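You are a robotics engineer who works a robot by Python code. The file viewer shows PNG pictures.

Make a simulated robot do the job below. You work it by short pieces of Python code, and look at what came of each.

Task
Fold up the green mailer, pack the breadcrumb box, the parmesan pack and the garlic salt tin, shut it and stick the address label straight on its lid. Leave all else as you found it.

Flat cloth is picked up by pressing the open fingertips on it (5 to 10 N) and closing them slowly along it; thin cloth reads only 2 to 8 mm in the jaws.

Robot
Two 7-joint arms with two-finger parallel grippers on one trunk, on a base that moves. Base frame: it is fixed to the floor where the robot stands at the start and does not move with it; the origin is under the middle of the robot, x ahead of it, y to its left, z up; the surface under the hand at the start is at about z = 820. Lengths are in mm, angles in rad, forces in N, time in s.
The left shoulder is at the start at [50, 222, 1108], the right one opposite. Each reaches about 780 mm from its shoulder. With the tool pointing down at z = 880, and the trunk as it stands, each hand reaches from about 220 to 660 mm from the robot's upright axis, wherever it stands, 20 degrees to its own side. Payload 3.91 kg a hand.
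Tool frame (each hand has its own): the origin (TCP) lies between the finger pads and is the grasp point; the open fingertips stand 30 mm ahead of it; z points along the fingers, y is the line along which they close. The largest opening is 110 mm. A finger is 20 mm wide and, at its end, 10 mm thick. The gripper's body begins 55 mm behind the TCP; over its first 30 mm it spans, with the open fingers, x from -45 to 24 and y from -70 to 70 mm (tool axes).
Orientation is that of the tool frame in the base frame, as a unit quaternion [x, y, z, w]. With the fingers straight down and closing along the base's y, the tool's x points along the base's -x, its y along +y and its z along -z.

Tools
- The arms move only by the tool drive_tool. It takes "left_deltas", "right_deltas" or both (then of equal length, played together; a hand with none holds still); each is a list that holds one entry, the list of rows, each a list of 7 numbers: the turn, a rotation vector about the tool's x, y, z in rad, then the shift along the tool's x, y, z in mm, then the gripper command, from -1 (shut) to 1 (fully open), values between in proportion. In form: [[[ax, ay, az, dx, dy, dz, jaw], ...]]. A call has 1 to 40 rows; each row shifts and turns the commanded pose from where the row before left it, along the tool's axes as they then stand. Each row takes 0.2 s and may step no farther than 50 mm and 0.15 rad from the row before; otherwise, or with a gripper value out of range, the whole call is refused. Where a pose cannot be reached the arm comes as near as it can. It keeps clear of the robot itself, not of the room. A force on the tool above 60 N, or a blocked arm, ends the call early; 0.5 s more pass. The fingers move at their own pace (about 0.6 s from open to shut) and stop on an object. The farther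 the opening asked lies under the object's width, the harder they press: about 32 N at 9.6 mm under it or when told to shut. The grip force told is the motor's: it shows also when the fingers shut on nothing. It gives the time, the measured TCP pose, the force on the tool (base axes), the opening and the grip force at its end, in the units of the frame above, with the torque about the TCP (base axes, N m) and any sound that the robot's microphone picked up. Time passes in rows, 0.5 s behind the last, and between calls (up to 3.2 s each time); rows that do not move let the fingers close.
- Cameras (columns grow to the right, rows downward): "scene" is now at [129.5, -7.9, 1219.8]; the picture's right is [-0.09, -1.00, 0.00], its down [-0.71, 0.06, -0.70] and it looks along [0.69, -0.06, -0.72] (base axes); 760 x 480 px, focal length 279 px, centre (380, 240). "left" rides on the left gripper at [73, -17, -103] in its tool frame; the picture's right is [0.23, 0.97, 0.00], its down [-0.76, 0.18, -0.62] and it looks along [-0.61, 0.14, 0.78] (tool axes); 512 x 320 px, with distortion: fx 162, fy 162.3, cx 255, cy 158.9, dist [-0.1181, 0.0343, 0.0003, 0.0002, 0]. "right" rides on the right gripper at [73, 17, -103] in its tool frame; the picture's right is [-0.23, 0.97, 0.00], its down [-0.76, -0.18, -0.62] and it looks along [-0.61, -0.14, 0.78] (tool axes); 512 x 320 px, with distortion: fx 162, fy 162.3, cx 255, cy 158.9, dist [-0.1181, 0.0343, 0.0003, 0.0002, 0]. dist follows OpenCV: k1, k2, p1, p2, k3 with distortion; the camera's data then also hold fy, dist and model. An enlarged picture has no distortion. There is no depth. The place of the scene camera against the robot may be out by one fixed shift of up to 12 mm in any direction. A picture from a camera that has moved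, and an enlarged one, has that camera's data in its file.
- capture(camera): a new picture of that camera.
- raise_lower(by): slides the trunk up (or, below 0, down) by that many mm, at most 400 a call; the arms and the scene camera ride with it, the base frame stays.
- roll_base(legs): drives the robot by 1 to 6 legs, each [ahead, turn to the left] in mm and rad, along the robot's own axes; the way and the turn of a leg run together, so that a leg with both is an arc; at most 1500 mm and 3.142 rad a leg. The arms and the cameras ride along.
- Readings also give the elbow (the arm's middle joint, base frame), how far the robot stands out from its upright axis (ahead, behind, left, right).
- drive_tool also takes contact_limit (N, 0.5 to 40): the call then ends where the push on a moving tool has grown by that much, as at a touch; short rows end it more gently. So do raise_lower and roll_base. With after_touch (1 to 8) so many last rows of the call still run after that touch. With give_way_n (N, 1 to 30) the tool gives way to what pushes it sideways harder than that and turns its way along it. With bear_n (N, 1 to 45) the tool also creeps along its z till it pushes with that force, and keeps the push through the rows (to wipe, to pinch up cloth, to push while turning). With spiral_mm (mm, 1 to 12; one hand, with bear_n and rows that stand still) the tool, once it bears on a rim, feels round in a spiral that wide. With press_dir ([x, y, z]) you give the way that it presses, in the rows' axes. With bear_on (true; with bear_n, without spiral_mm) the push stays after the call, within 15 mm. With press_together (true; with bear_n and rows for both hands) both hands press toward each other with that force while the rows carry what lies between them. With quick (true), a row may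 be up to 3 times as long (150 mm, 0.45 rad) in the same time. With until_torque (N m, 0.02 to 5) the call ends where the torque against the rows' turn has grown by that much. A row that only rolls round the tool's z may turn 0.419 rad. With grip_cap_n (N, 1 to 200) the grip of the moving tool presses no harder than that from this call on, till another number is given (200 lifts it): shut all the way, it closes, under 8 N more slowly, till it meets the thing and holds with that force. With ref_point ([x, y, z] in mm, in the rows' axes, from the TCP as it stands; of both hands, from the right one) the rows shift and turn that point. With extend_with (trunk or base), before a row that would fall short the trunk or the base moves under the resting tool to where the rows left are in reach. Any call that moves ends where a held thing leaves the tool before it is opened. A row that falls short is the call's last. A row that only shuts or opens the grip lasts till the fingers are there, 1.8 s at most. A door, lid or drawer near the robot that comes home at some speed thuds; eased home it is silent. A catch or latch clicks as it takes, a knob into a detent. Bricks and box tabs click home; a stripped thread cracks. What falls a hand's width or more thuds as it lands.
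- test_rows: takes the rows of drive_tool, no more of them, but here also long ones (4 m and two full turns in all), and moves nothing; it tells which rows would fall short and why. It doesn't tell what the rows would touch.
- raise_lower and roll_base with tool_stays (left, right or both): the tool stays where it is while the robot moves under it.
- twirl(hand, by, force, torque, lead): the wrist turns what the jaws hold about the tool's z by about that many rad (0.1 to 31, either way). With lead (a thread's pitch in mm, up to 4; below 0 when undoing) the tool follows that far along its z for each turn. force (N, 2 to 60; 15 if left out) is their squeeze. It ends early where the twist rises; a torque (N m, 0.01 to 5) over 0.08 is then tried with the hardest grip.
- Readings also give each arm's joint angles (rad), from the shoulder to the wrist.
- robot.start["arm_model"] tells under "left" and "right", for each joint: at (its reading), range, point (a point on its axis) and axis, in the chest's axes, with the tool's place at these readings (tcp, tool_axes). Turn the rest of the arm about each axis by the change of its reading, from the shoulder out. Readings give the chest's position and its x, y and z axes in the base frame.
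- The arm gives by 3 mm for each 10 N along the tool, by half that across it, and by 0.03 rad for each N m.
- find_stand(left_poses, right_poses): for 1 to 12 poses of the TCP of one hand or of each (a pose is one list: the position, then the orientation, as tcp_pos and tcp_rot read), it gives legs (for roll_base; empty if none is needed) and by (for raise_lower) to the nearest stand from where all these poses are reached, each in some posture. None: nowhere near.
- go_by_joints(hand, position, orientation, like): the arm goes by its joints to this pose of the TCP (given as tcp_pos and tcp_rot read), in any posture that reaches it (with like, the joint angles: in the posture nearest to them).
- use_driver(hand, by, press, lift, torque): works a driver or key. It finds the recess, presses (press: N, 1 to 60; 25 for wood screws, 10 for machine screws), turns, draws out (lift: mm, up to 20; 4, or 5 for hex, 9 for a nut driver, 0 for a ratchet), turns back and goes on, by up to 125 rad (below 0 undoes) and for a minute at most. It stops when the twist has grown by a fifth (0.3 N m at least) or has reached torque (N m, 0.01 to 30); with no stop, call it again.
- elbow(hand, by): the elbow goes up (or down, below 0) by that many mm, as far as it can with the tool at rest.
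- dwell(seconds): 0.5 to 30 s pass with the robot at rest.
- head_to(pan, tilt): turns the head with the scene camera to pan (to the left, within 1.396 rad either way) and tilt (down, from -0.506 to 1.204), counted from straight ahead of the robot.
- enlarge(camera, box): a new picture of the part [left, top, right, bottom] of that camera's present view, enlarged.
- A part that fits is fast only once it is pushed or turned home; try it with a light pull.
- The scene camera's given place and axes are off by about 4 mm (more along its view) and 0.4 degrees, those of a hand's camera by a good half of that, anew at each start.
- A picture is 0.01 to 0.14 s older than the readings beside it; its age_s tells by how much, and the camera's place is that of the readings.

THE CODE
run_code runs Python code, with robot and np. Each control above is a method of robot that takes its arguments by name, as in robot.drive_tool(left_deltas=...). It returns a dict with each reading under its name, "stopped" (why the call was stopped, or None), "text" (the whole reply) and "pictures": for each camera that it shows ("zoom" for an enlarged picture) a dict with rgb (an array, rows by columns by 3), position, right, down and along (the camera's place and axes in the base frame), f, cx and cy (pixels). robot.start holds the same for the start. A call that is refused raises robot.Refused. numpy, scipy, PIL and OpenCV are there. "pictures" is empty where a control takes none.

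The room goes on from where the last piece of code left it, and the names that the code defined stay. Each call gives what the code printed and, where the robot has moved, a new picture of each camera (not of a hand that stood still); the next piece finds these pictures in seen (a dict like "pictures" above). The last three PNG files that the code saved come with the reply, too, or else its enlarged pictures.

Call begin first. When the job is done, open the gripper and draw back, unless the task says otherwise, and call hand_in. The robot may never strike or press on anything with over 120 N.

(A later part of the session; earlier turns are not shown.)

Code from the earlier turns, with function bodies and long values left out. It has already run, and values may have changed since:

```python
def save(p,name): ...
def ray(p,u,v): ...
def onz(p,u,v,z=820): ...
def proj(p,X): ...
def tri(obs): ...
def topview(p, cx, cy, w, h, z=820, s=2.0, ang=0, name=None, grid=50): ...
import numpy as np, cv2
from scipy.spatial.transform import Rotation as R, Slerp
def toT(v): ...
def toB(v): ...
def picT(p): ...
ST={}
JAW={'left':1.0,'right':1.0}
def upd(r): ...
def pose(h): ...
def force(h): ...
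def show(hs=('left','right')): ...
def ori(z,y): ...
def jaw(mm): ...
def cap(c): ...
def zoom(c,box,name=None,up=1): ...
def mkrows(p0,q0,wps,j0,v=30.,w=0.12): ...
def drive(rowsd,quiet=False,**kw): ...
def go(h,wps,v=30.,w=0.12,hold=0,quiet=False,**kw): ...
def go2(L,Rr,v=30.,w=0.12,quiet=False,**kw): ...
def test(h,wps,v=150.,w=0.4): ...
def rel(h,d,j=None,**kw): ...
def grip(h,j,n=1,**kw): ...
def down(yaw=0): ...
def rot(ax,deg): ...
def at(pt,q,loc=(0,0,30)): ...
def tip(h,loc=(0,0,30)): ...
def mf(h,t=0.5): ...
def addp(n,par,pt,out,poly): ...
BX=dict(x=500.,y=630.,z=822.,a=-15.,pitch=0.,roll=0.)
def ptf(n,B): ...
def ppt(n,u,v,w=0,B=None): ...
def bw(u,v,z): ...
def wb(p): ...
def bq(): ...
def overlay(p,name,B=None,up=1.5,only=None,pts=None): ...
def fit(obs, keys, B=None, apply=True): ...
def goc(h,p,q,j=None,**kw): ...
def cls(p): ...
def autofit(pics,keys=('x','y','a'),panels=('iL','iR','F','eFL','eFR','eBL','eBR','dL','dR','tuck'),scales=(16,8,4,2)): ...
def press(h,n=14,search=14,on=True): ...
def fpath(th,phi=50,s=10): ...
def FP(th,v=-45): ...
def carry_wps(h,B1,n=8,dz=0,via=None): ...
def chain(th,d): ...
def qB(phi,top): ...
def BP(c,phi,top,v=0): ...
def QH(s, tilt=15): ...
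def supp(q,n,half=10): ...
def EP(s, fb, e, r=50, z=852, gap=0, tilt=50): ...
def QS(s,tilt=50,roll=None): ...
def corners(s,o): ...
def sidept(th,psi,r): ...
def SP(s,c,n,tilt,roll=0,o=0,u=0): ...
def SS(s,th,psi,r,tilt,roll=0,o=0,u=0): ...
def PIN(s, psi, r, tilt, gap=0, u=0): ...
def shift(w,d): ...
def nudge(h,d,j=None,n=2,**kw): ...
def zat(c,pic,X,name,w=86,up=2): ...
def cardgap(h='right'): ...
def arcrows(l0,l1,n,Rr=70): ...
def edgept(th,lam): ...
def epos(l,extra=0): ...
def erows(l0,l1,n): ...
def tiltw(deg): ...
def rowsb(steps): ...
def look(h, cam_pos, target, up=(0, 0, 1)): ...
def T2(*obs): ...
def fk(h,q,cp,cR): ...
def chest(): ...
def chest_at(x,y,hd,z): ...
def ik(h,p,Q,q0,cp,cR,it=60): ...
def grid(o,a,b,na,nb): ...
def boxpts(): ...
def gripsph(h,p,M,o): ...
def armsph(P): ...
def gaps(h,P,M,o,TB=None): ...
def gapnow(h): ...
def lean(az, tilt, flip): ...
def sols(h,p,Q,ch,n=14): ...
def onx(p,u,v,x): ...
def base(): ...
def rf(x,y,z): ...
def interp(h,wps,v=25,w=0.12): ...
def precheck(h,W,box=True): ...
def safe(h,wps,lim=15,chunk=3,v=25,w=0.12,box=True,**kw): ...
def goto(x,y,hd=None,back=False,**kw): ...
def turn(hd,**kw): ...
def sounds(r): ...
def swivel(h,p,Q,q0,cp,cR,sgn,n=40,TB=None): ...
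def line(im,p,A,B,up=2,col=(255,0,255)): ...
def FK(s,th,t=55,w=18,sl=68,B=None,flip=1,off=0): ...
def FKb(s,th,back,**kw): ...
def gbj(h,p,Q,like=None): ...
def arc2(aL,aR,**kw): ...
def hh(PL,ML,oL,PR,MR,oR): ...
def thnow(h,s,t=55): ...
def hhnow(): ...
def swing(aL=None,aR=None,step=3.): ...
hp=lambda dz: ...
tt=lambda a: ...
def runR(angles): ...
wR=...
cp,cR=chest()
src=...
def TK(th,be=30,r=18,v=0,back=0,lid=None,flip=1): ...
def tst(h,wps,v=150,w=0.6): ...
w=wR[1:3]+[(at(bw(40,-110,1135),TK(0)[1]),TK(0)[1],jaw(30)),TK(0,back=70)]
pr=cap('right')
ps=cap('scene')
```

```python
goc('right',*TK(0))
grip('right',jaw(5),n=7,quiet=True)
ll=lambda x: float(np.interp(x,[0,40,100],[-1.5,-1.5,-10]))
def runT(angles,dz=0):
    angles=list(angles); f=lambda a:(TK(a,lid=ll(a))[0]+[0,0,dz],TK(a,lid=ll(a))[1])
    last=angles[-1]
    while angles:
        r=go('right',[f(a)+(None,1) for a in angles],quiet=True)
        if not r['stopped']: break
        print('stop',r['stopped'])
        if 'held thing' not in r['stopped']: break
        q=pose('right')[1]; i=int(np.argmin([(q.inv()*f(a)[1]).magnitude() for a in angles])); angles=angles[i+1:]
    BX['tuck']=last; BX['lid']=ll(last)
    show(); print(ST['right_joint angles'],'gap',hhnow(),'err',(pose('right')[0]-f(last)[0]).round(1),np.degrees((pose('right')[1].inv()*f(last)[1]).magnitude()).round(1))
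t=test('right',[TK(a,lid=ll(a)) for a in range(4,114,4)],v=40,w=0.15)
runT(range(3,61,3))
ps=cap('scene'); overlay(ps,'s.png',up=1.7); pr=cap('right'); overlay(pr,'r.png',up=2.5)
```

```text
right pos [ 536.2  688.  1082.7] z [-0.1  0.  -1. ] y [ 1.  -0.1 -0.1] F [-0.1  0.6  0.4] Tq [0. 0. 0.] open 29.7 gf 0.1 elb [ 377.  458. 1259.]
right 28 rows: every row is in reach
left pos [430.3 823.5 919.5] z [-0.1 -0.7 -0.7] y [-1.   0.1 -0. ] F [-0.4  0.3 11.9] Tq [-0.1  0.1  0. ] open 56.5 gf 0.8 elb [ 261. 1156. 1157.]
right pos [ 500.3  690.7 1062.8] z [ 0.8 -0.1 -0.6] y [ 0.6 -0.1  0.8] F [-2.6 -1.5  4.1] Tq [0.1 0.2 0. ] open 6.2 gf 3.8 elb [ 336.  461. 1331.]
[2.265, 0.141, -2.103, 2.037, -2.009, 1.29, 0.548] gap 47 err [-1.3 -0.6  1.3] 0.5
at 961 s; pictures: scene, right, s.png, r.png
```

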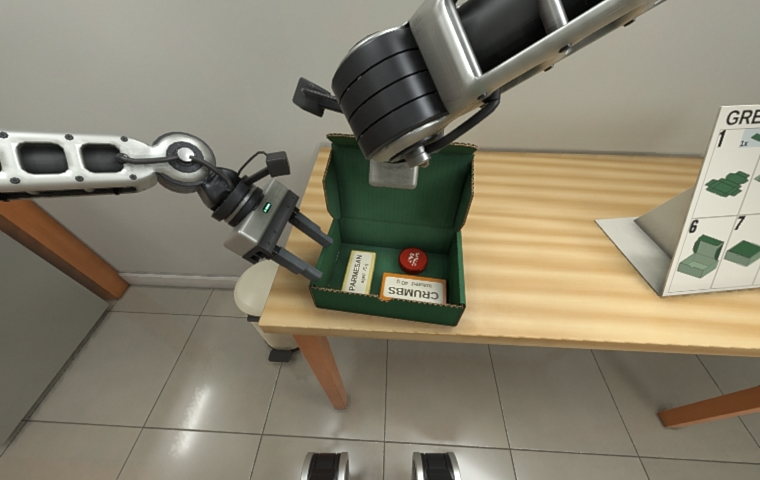

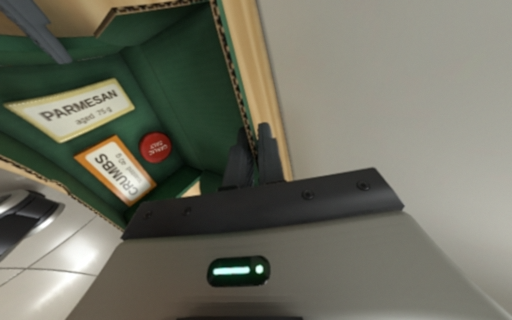

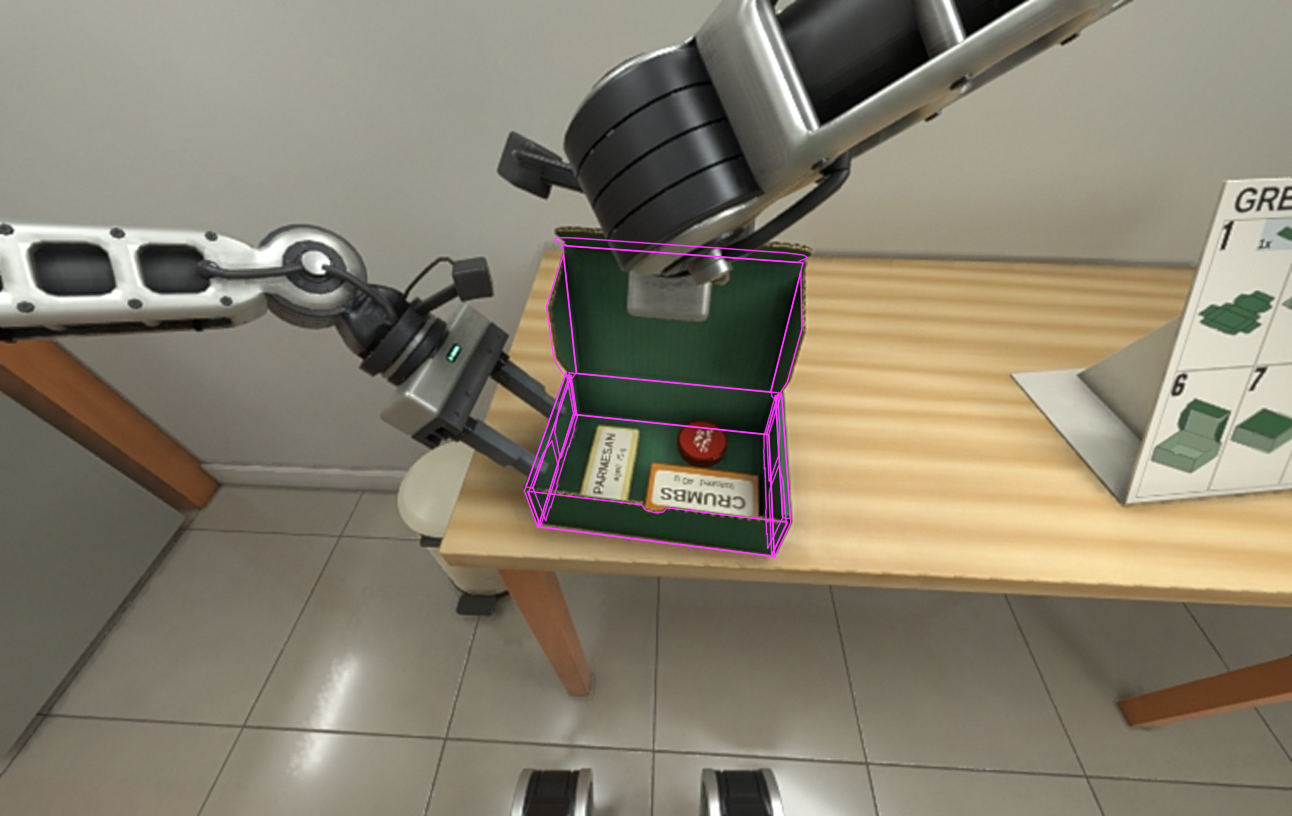

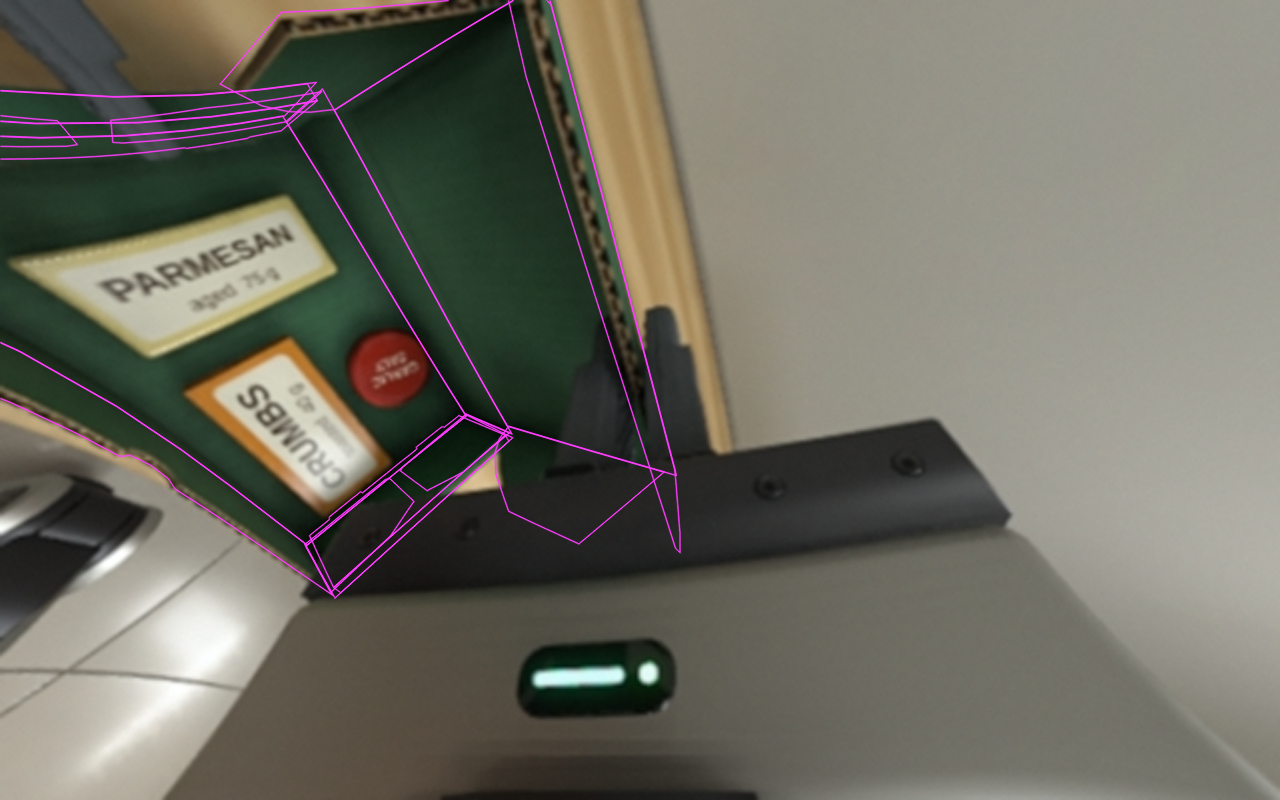

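```python
cp,cR=chest(); PL,ML,_=fk('left',ST['left_joint angles'],cp,cR); a1,r1=gripsph('left',PL[7],ML,56); a2,r2=armsph(PL); a1=np.vstack([a1,a2]); r1=np.r_[r1,r2]
for a in(70,80,90,100,113):
    p,Q=TK(a,lid=ll(a)); b,rb=gripsph('right',p,Q.as_matrix(),6); print(a,round((np.linalg.norm(a1[:,None]-b[None],axis=2)-r1[:,None]-rb[None]).min()))
runT(range(63,91,3),dz=1.5)
```

```text
70 33
80 23
90 18
100 18
113 32
stop stopped in row 10 (right hand): the held thing left the tool; the commanded pose is now the measured one
left pos [430.3 823.5 919.4] z [-0.1 -0.7 -0.7] y [-1.   0.1 -0. ] F [-1.8  0.1 11.6] Tq [-0.1  0.1  0. ] open 56.5 gf 0.7 elb [ 261. 1156. 1157.]
right pos [ 501.9  691.3 1043.2] z [ 1.  -0.1 -0.2] y [ 0.2 -0.   1. ] F [-1.2 -1.   4. ] Tq [ 0.   0.1 -0. ] open 5.4 gf 2.2 elb [ 345.  532. 1304.]
STOPPED: stopped in row 10 (right hand): the held thing left the tool; the commanded pose is now the measured one
[2.176, -0.113, -2.316, 2.096, -2.426, 1.632, 0.981] gap 19 err [-1.7  0.1  1.4] 0.5
at 964 s; pictures: scene, right
```

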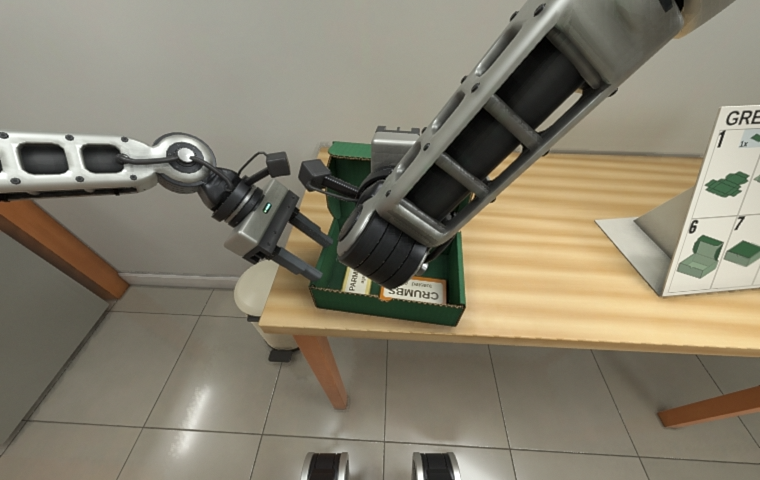

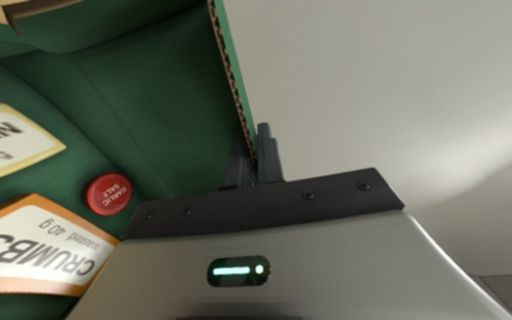

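```python
pr=cap('right'); overlay(pr,'r0.png',up=2.5)
runT(list(range(93,110,3))+[110],dz=2.5)
pr=cap('right'); overlay(pr,'r.png',up=2.5)
```

```text
left pos [430.4 823.6 919.5] z [-0.1 -0.7 -0.7] y [-1.   0.1 -0. ] F [-0.6  0.9 11. ] Tq [-0.1  0.1 -0. ] open 56.5 gf 0.4 elb [ 261. 1156. 1157.]
right pos [ 507.2  690.  1026.8] z [ 1.  -0.1  0.1] y [-0.1  0.   1. ] F [-1.  -1.1  4.6] Tq [ 0.   0.  -0.1] open 5.4 gf 1.9 elb [ 356.  579. 1257.]
[2.028, -0.288, -2.508, 1.984, -2.583, 1.906, 1.15] gap 26 err [ 0.4 -0.9  0.2] 0.3
at 966 s; pictures: scene, right, r0.png, r.png
```

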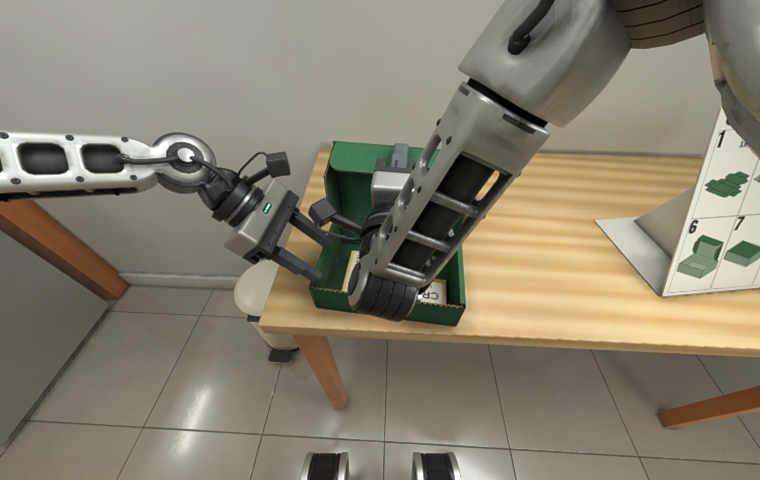

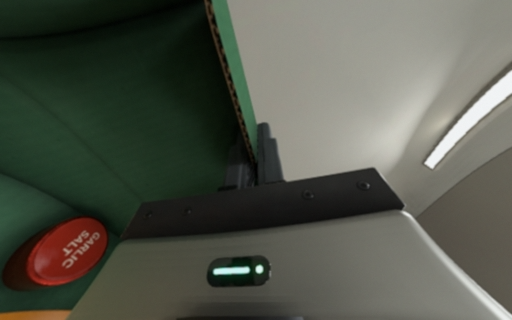

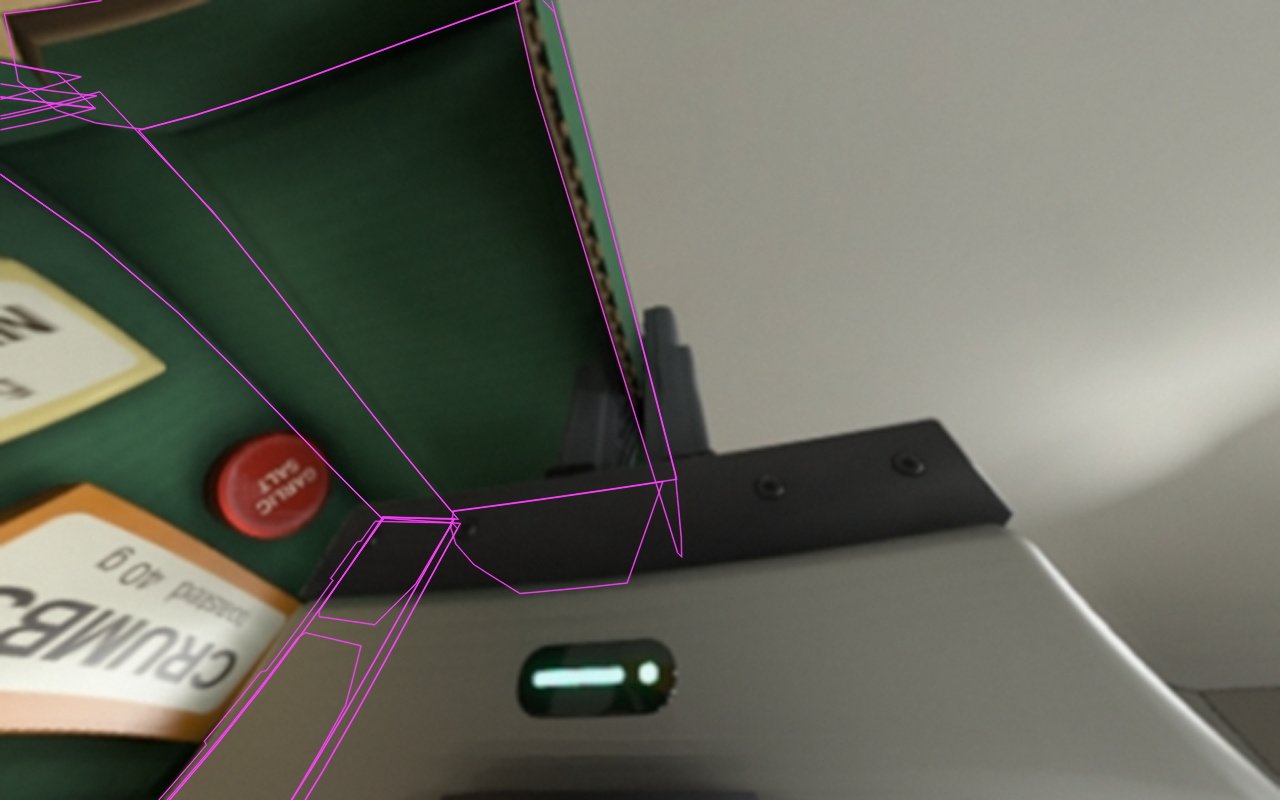

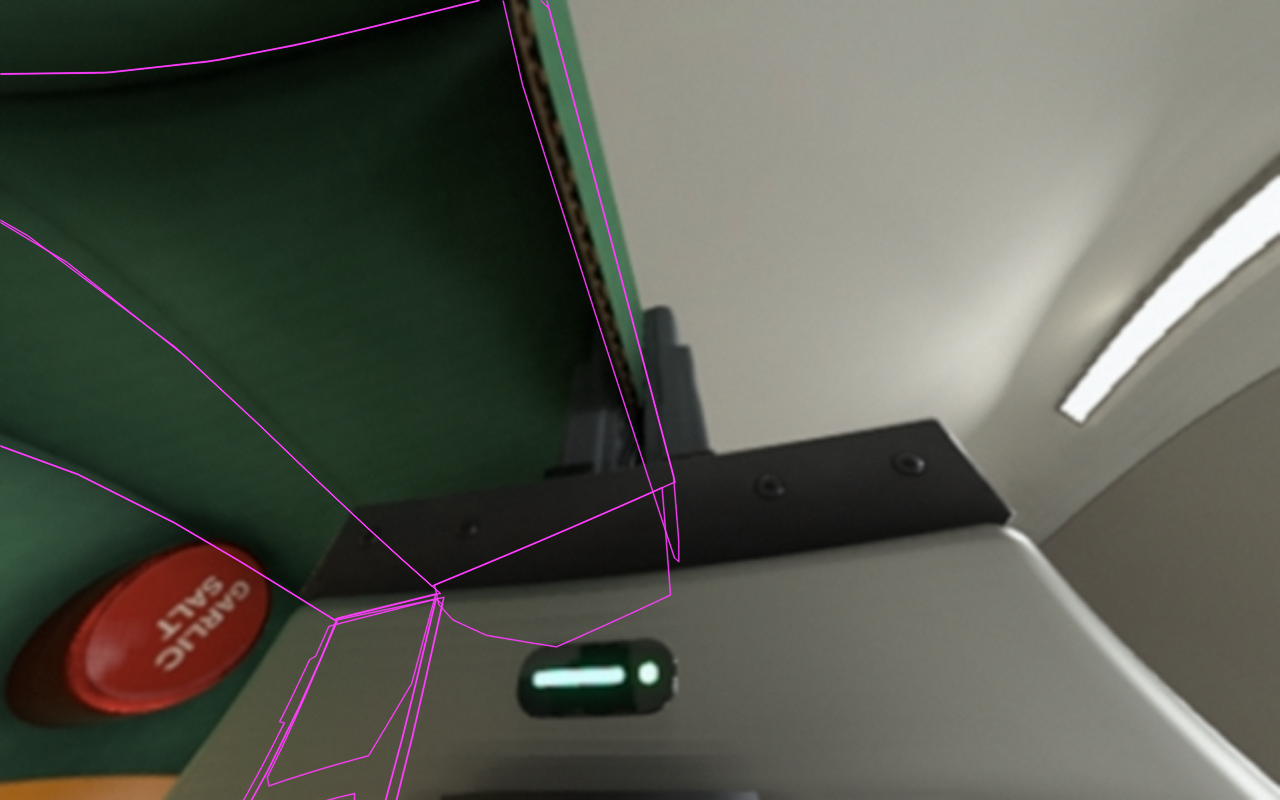

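```python
ll=lambda x: float(np.interp(x,[76,110],[-2,-10]))
runT(list(range(107,76,-3))+[76],dz=3)
grip('right',jaw(30),n=3)
pr=cap('right'); overlay(pr,'r.png',up=2.5)
```

```text
left pos [430.4 823.6 919.5] z [-0.1 -0.7 -0.7] y [-1.   0.1  0. ] F [-1.5  0.9 12.5] Tq [-0.1  0.1 -0.2] open 56.7 gf 0.4 elb [ 261. 1156. 1157.]
right pos [ 490.9  694.6 1049.8] z [ 0.9 -0.1 -0.3] y [ 0.3 -0.   0.9] F [ 0.5  0.4 -4.3] Tq [ 0.   0.1 -0. ] open 6.0 gf 3.1 elb [ 347.  511. 1316.]
[2.204, -0.031, -2.206, 2.122, -2.306, 1.564, 0.874] gap 28 err [ 2.1  2.2 -1.6] 0.7
right pos [ 490.7  694.3 1050.1] z [ 0.9 -0.1 -0.3] y [ 0.3 -0.   0.9] F [-0.2  0.  -0.4] Tq [0. 0. 0.] open 29.8 gf 0.0 elb [ 343.  511. 1316.]
at 970 s; pictures: scene, right, r.png
```

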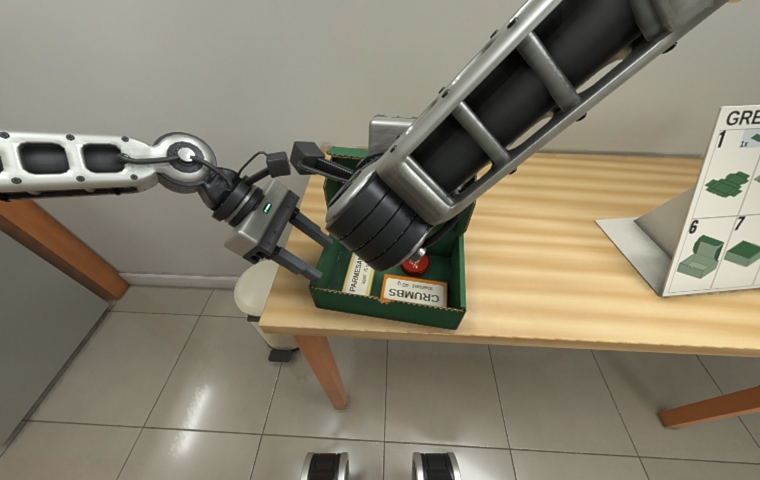

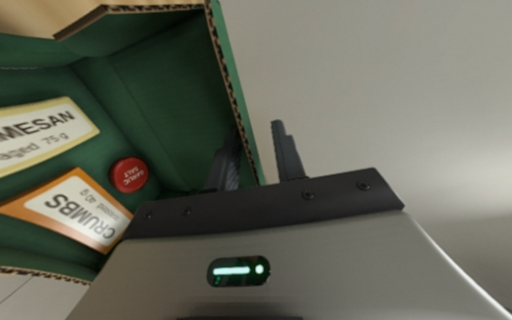

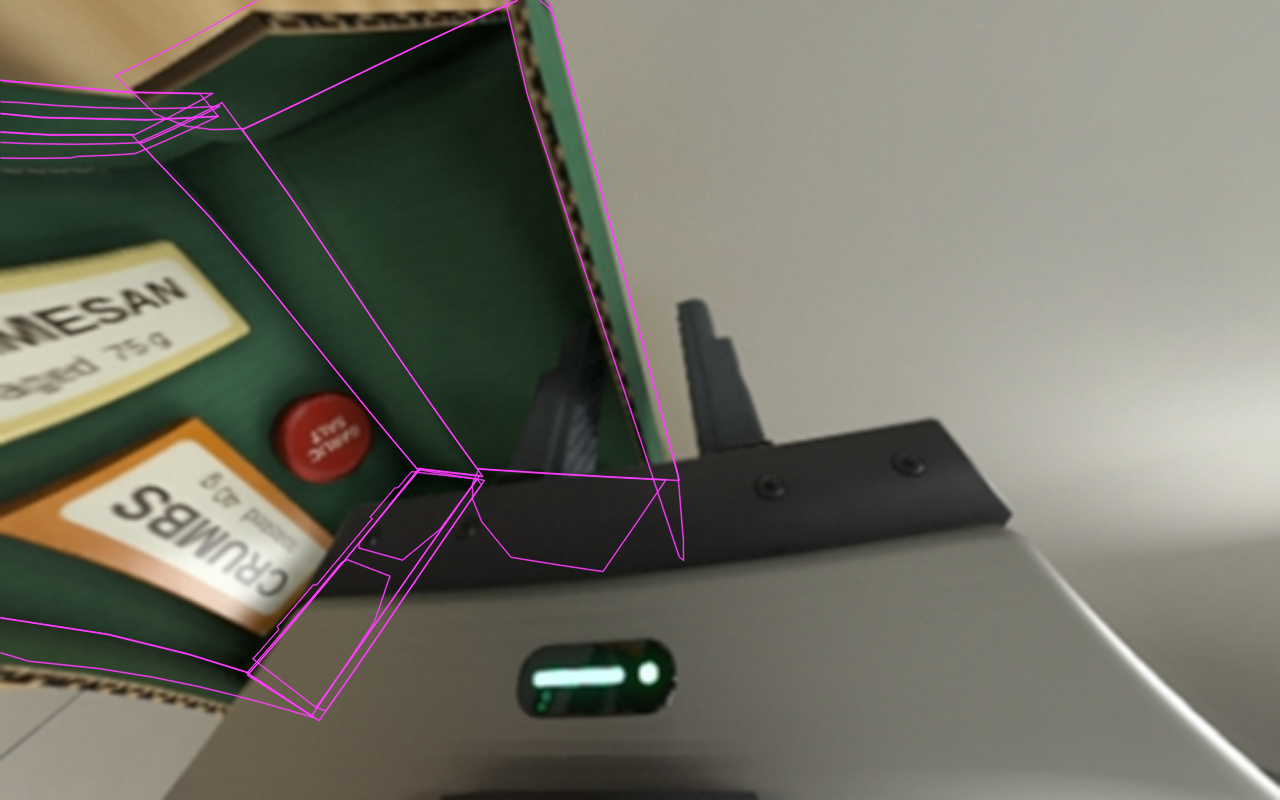

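```python
p,q=pose('right')
w=[(p-q.apply([0,0,58])+[0,-8,0],q,jaw(40))]
print(tst('right',w,v=15,w=0.1))
Qx=lambda t: bq()*rot('y',-t)*down(-90)
w2=[(at(bw(-10,-90,1110),Qx(45)),Qx(45)),(at(bw(-10,-170,1110),Qx(10)),Qx(10))]
print(tst('right',w+w2,v=30,w=0.12), precheck('right',interp('right',w+w2)))
```

```text
(4, 'every row is in reach')
(12, 'every row is in reach') {'card': 299, 'wall': 394, 'box': 11, 'table': 189}
at 970 s; pictures: scene
```

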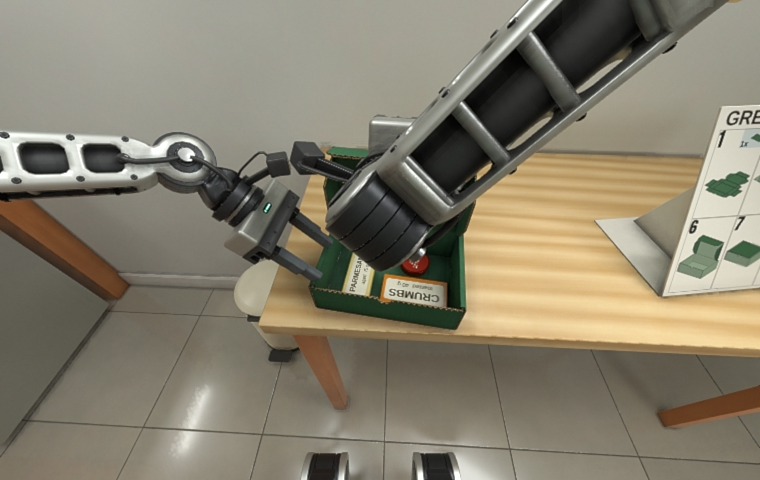

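```python
go('right',w,v=15,quiet=True)
Qv=lean(270+BX['a'],35,1)
ok=safe('right',w2+[(at(bw(0,-230,1040),Qv),Qv)],lim=5,chunk=4)
ps=cap('scene'); zs=zoom('scene',[240,120,540,335],None); overlay(zs,'s.png',up=1.7)
pr=cap('right'); overlay(pr,'r.png',up=2.5)
pl=cap('left'); overlay(pl,'l.png',up=2.5)
```

```text
right ok; least gap 50 now {'card': 164, 'wall': 411, 'table': 261, 'box': 122} tip [ 428.4  468.  1039.8] elb [ 177.8  186.  1174.6]
at 977 s; pictures: scene, right, s.png, r.png, l.png
```

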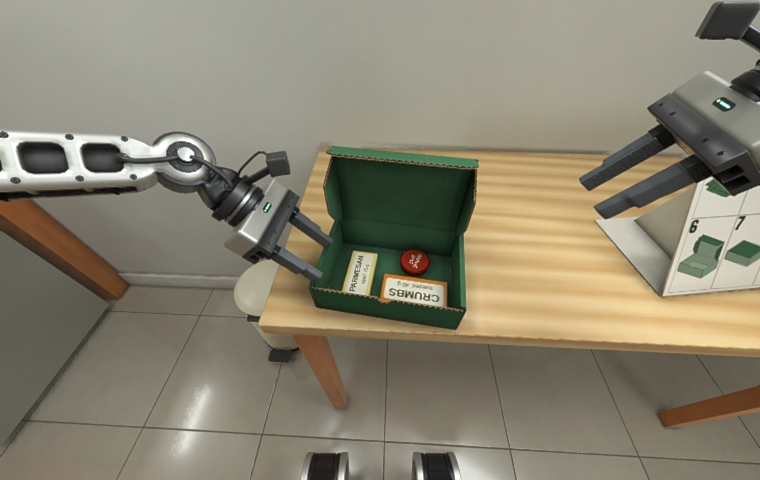

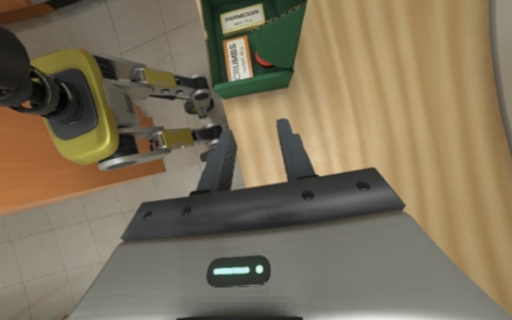

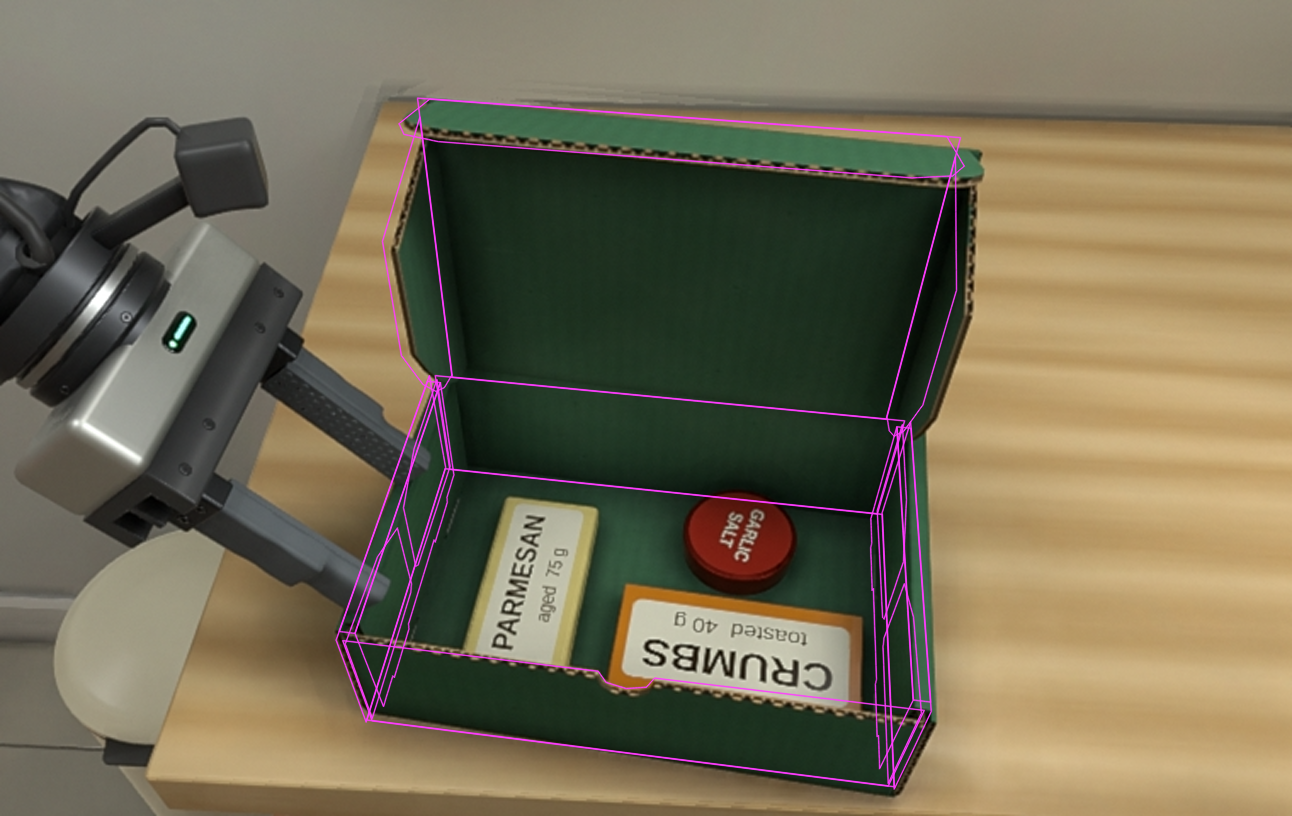

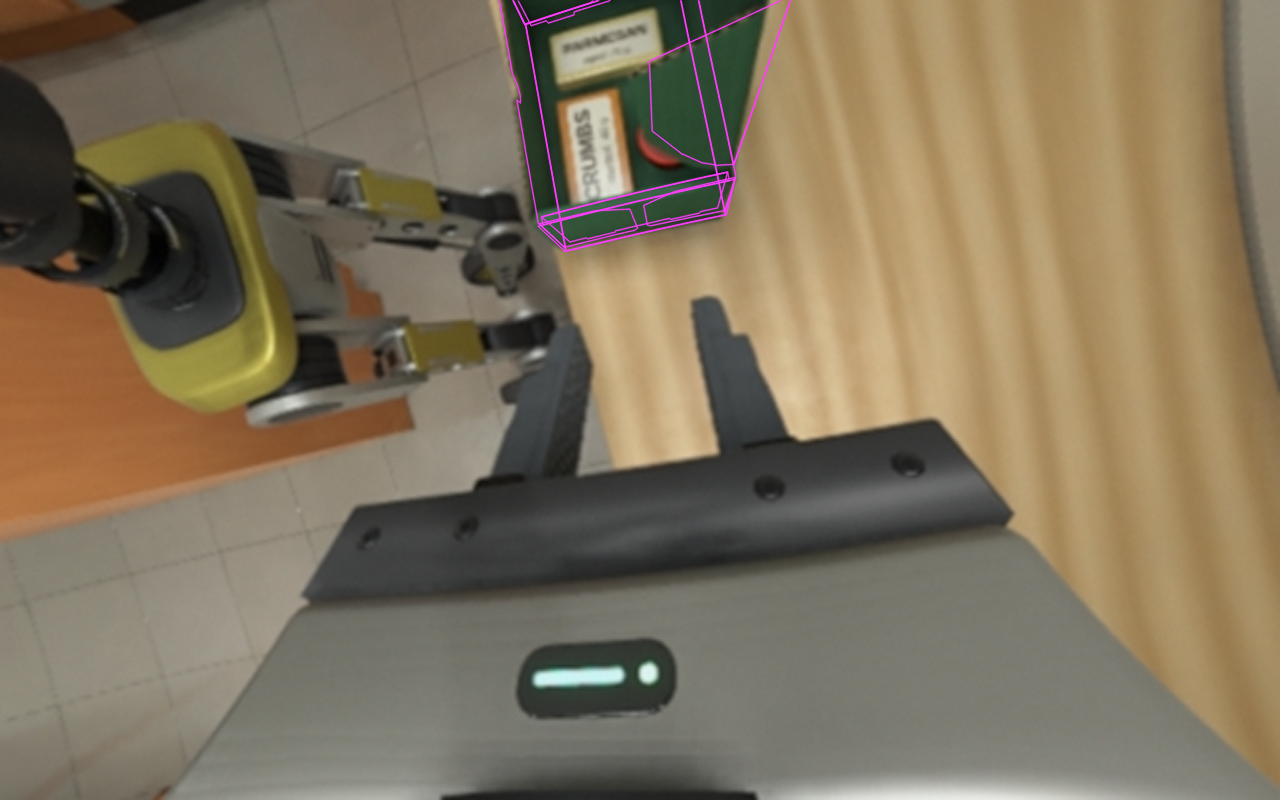

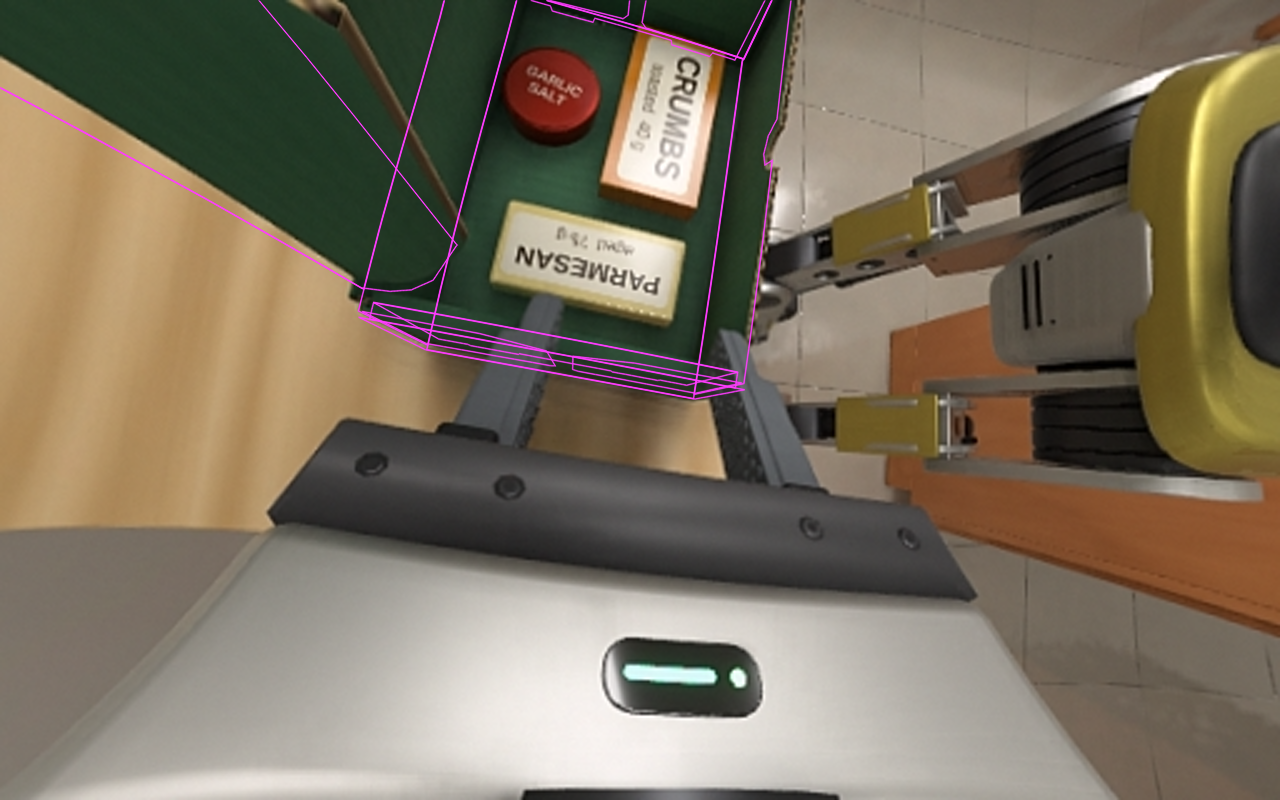

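```python
k=1.7
obs=[(zs,(342/k,634/k),'F',-143,113.5),(zs,(925/k,722/k),'F',-143,-113.5),(zs,(625/k,692/k),'F',-132,0),(zs,(466/k,472/k),'base',73,108,1.5),
     (zs,(980/k,152/k),'lid',287,-105),(zs,(426/k,101/k),'lid',287,105),(zs,(395/k,248/k),'dL',259,162),(zs,(970/k,316/k),'dR',259,-162),(zs,(955/k,186/k),'tuck',349,-82),(zs,(425/k,134/k),'tuck',349,82)]
B1=fit(obs,['x','y','a','lid','dL','dR','tuck'],apply=False)
for kk in('a','lid','dL','dR','tuck'): BX[kk]=B1[kk]
BX['x']=B1['x']-1; BX['y']=B1['y']+2
QHR=lean(270+BX['a'],42,1)
hpr=lambda dz: at(bw(-24,-113,892+dz),QHR,(-10,0,30))
ok=safe('right',[(at(bw(-24,-170,950),QHR),QHR,jaw(56)),(hpr(15),QHR)],lim=5,chunk=4)
goc('right',hpr(12),QHR)
pr=cap('right'); overlay(pr,'r.png',up=2.5)
```

```text
{'x': np.float64(445.1), 'y': np.float64(693.1), 'a': np.float64(-6.8), 'lid': np.float64(0.8), 'dL': np.float64(90.4), 'dR': np.float64(89.3), 'tuck': np.float64(67.8)} res mm [1.4 1.  0.4 2.2 1.9 1.9 1.4 0.7 6.9 4.2]
right ok; least gap 11 now {'card': 210, 'wall': 433, 'table': 125, 'box': 11} tip [409.2 592.4 915. ] elb [ 248.8  215.  1166.6]
right pos [405.4 571.6 935. ] z [ 0.1  0.7 -0.8] y [ 1.  -0.1  0. ] F [ 0.2  0.1 -0.1] Tq [-0.  0.  0.] open 55.6 gf 0.1 elb [ 248.  215. 1165.]
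at 982 s; pictures: scene, right, r.png
```

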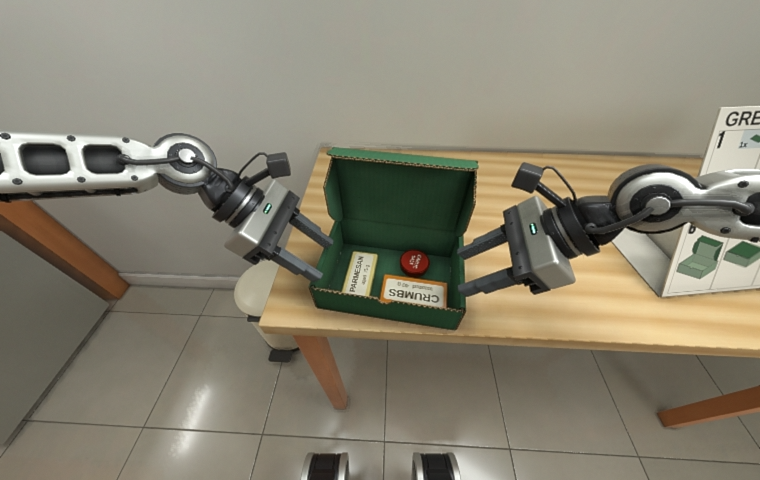

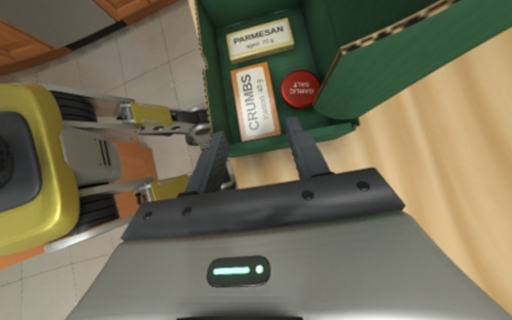

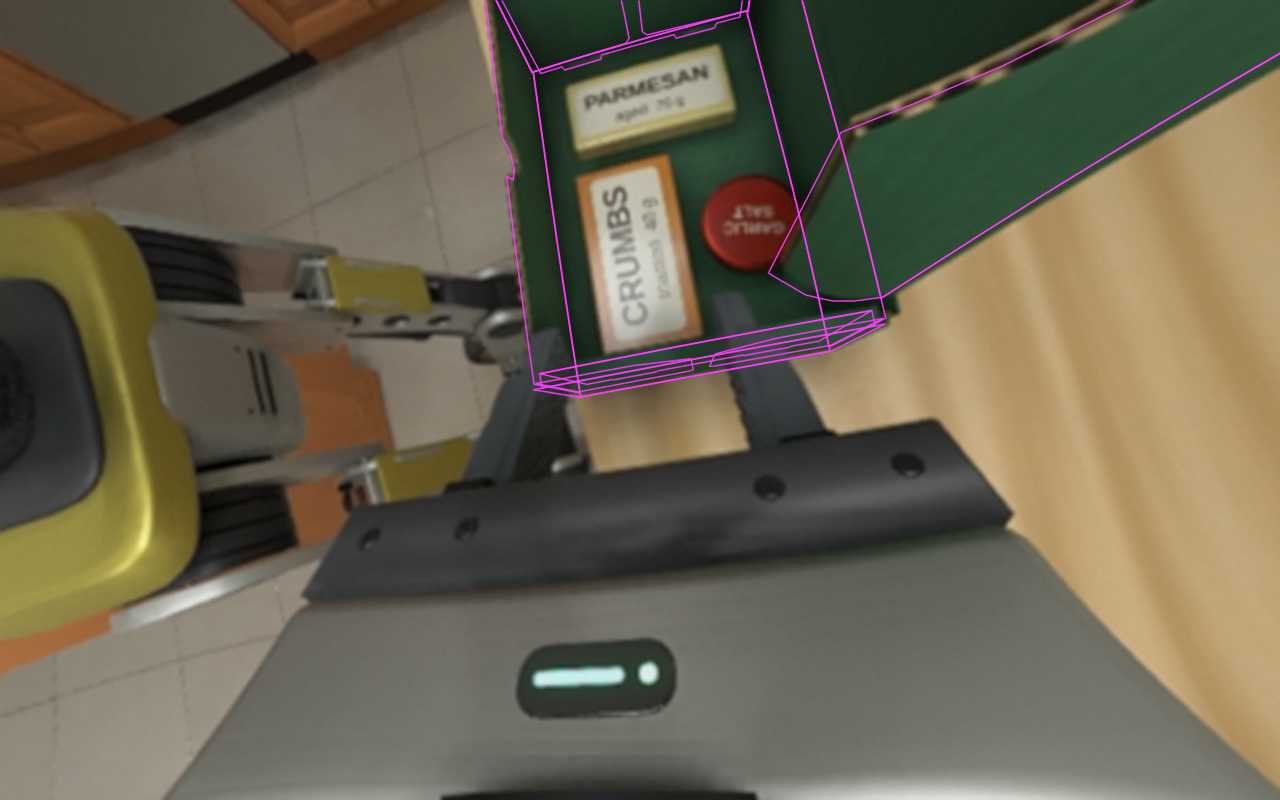

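```python
okp=press('right',n=12,search=20)
print(wb(tip('right',(-10,0,30))).round(1))
z0=zoom('scene',[310,225,395,310],'z0.png',up=1.3)
rel('left',[0,3,25],v=8)
z1=zoom('scene',[310,225,395,310],'z1.png',up=1.3)
```

```text
>> heard: click, click
touch at tip [408.8 592.2 899. ]
  >> heard: click, click
right pos [405.4 572.4 920.8] z [ 0.1  0.7 -0.7] y [ 1.  -0.1  0. ] F [ 0.7 -1.4 10.1] Tq [0.1 0.1 0. ] open 55.5 gf 0.1 elb [ 250.  217. 1168.]
[ -23.8 -113.5  891.9]
left pos [429.4 824.  938.7] z [-0.1 -0.7 -0.7] y [-1.   0.1  0. ] F [-0.1 -0.7 -0.3] Tq [0. 0. 0.] open 56.4 gf 0.1 elb [ 255. 1156. 1164.]
at 988 s; pictures: scene, right, left, z0.png, z1.png
```

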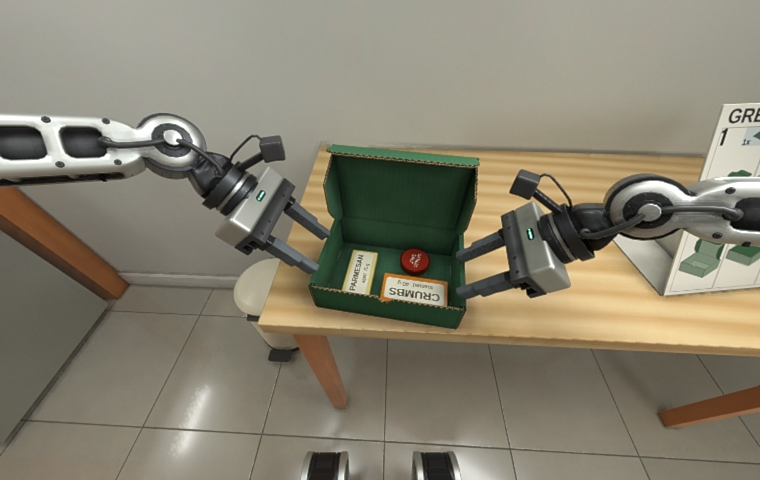

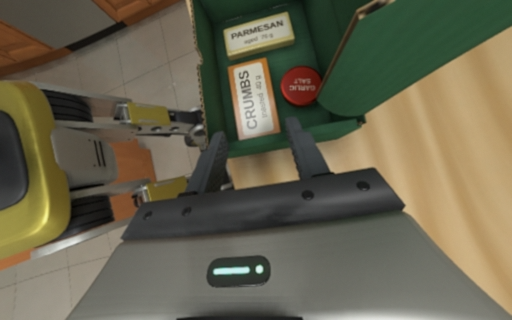

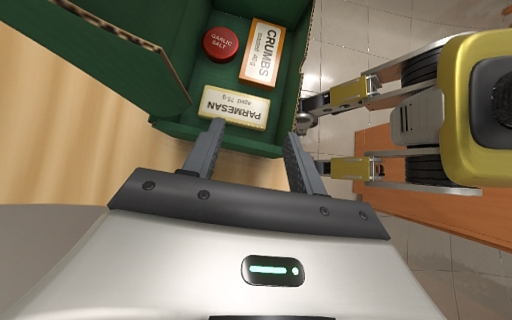

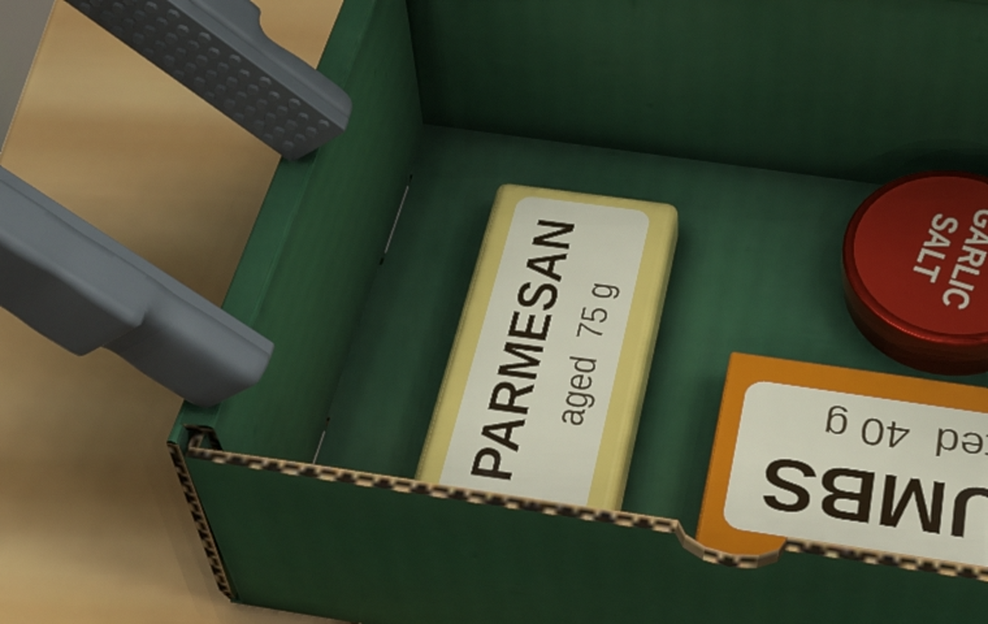

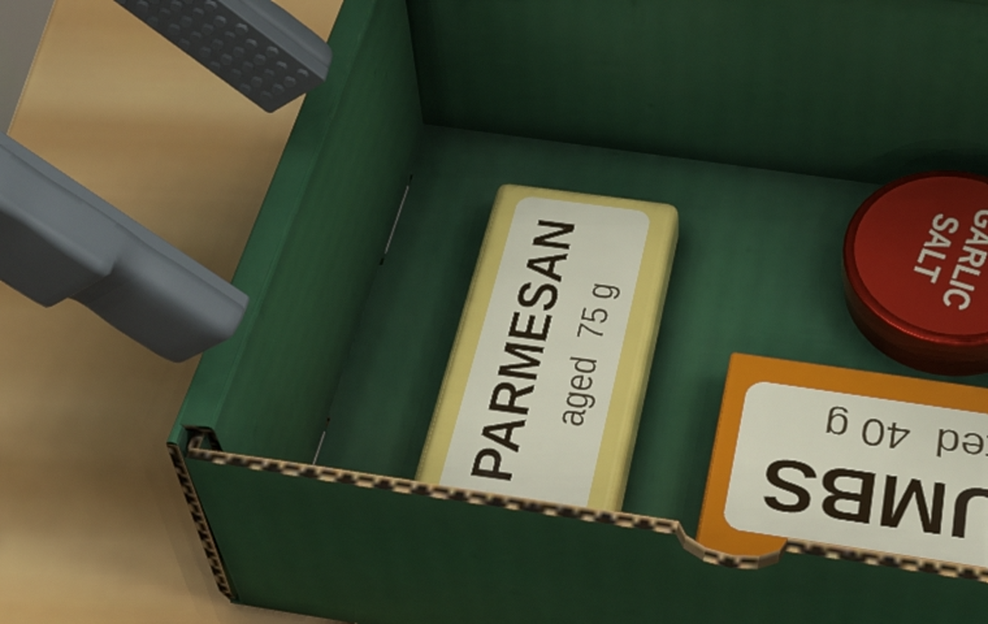

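```python
QL2=lean(90+BX['a'],80,1)
hl=lambda dz,v=112.5: at(bw(-5,v,892+dz),QL2,(-10,0,30))
w=[(at(bw(-20,160,935),lean(90+BX['a'],55,1)),lean(90+BX['a'],55,1),jaw(86)),(hl(20,150),QL2),(hl(8,125),QL2)]
ok=safe('left',w,lim=3,chunk=4)
goc('left',hl(5),QL2); print(ST['left_joint angles'])
pl=cap('left'); overlay(pl,'l.png',up=2.5)
z1=zoom('scene',[270,195,390,310],None); overlay(z1,'z1.png',up=1.5)
```

```text
left ok; least gap 15 now {'card': 576, 'wall': 366, 'table': 56, 'box': 15} tip [454.3 819.1 910.3] elb [ 246.  1152.3 1068.2]
left pos [455.7 835.5 911.5] z [-0.1 -1.  -0.2] y [-1.   0.1 -0. ] F [-1.  -1.   0.6] Tq [0. 0. 0.] open 86.5 gf 0.1 elb [ 253. 1146. 1070.]
[1.169, 0.909, -1.665, 1.48, -0.206, 1.073, -1.96]
at 993 s; pictures: scene, left, l.png, z1.png
```

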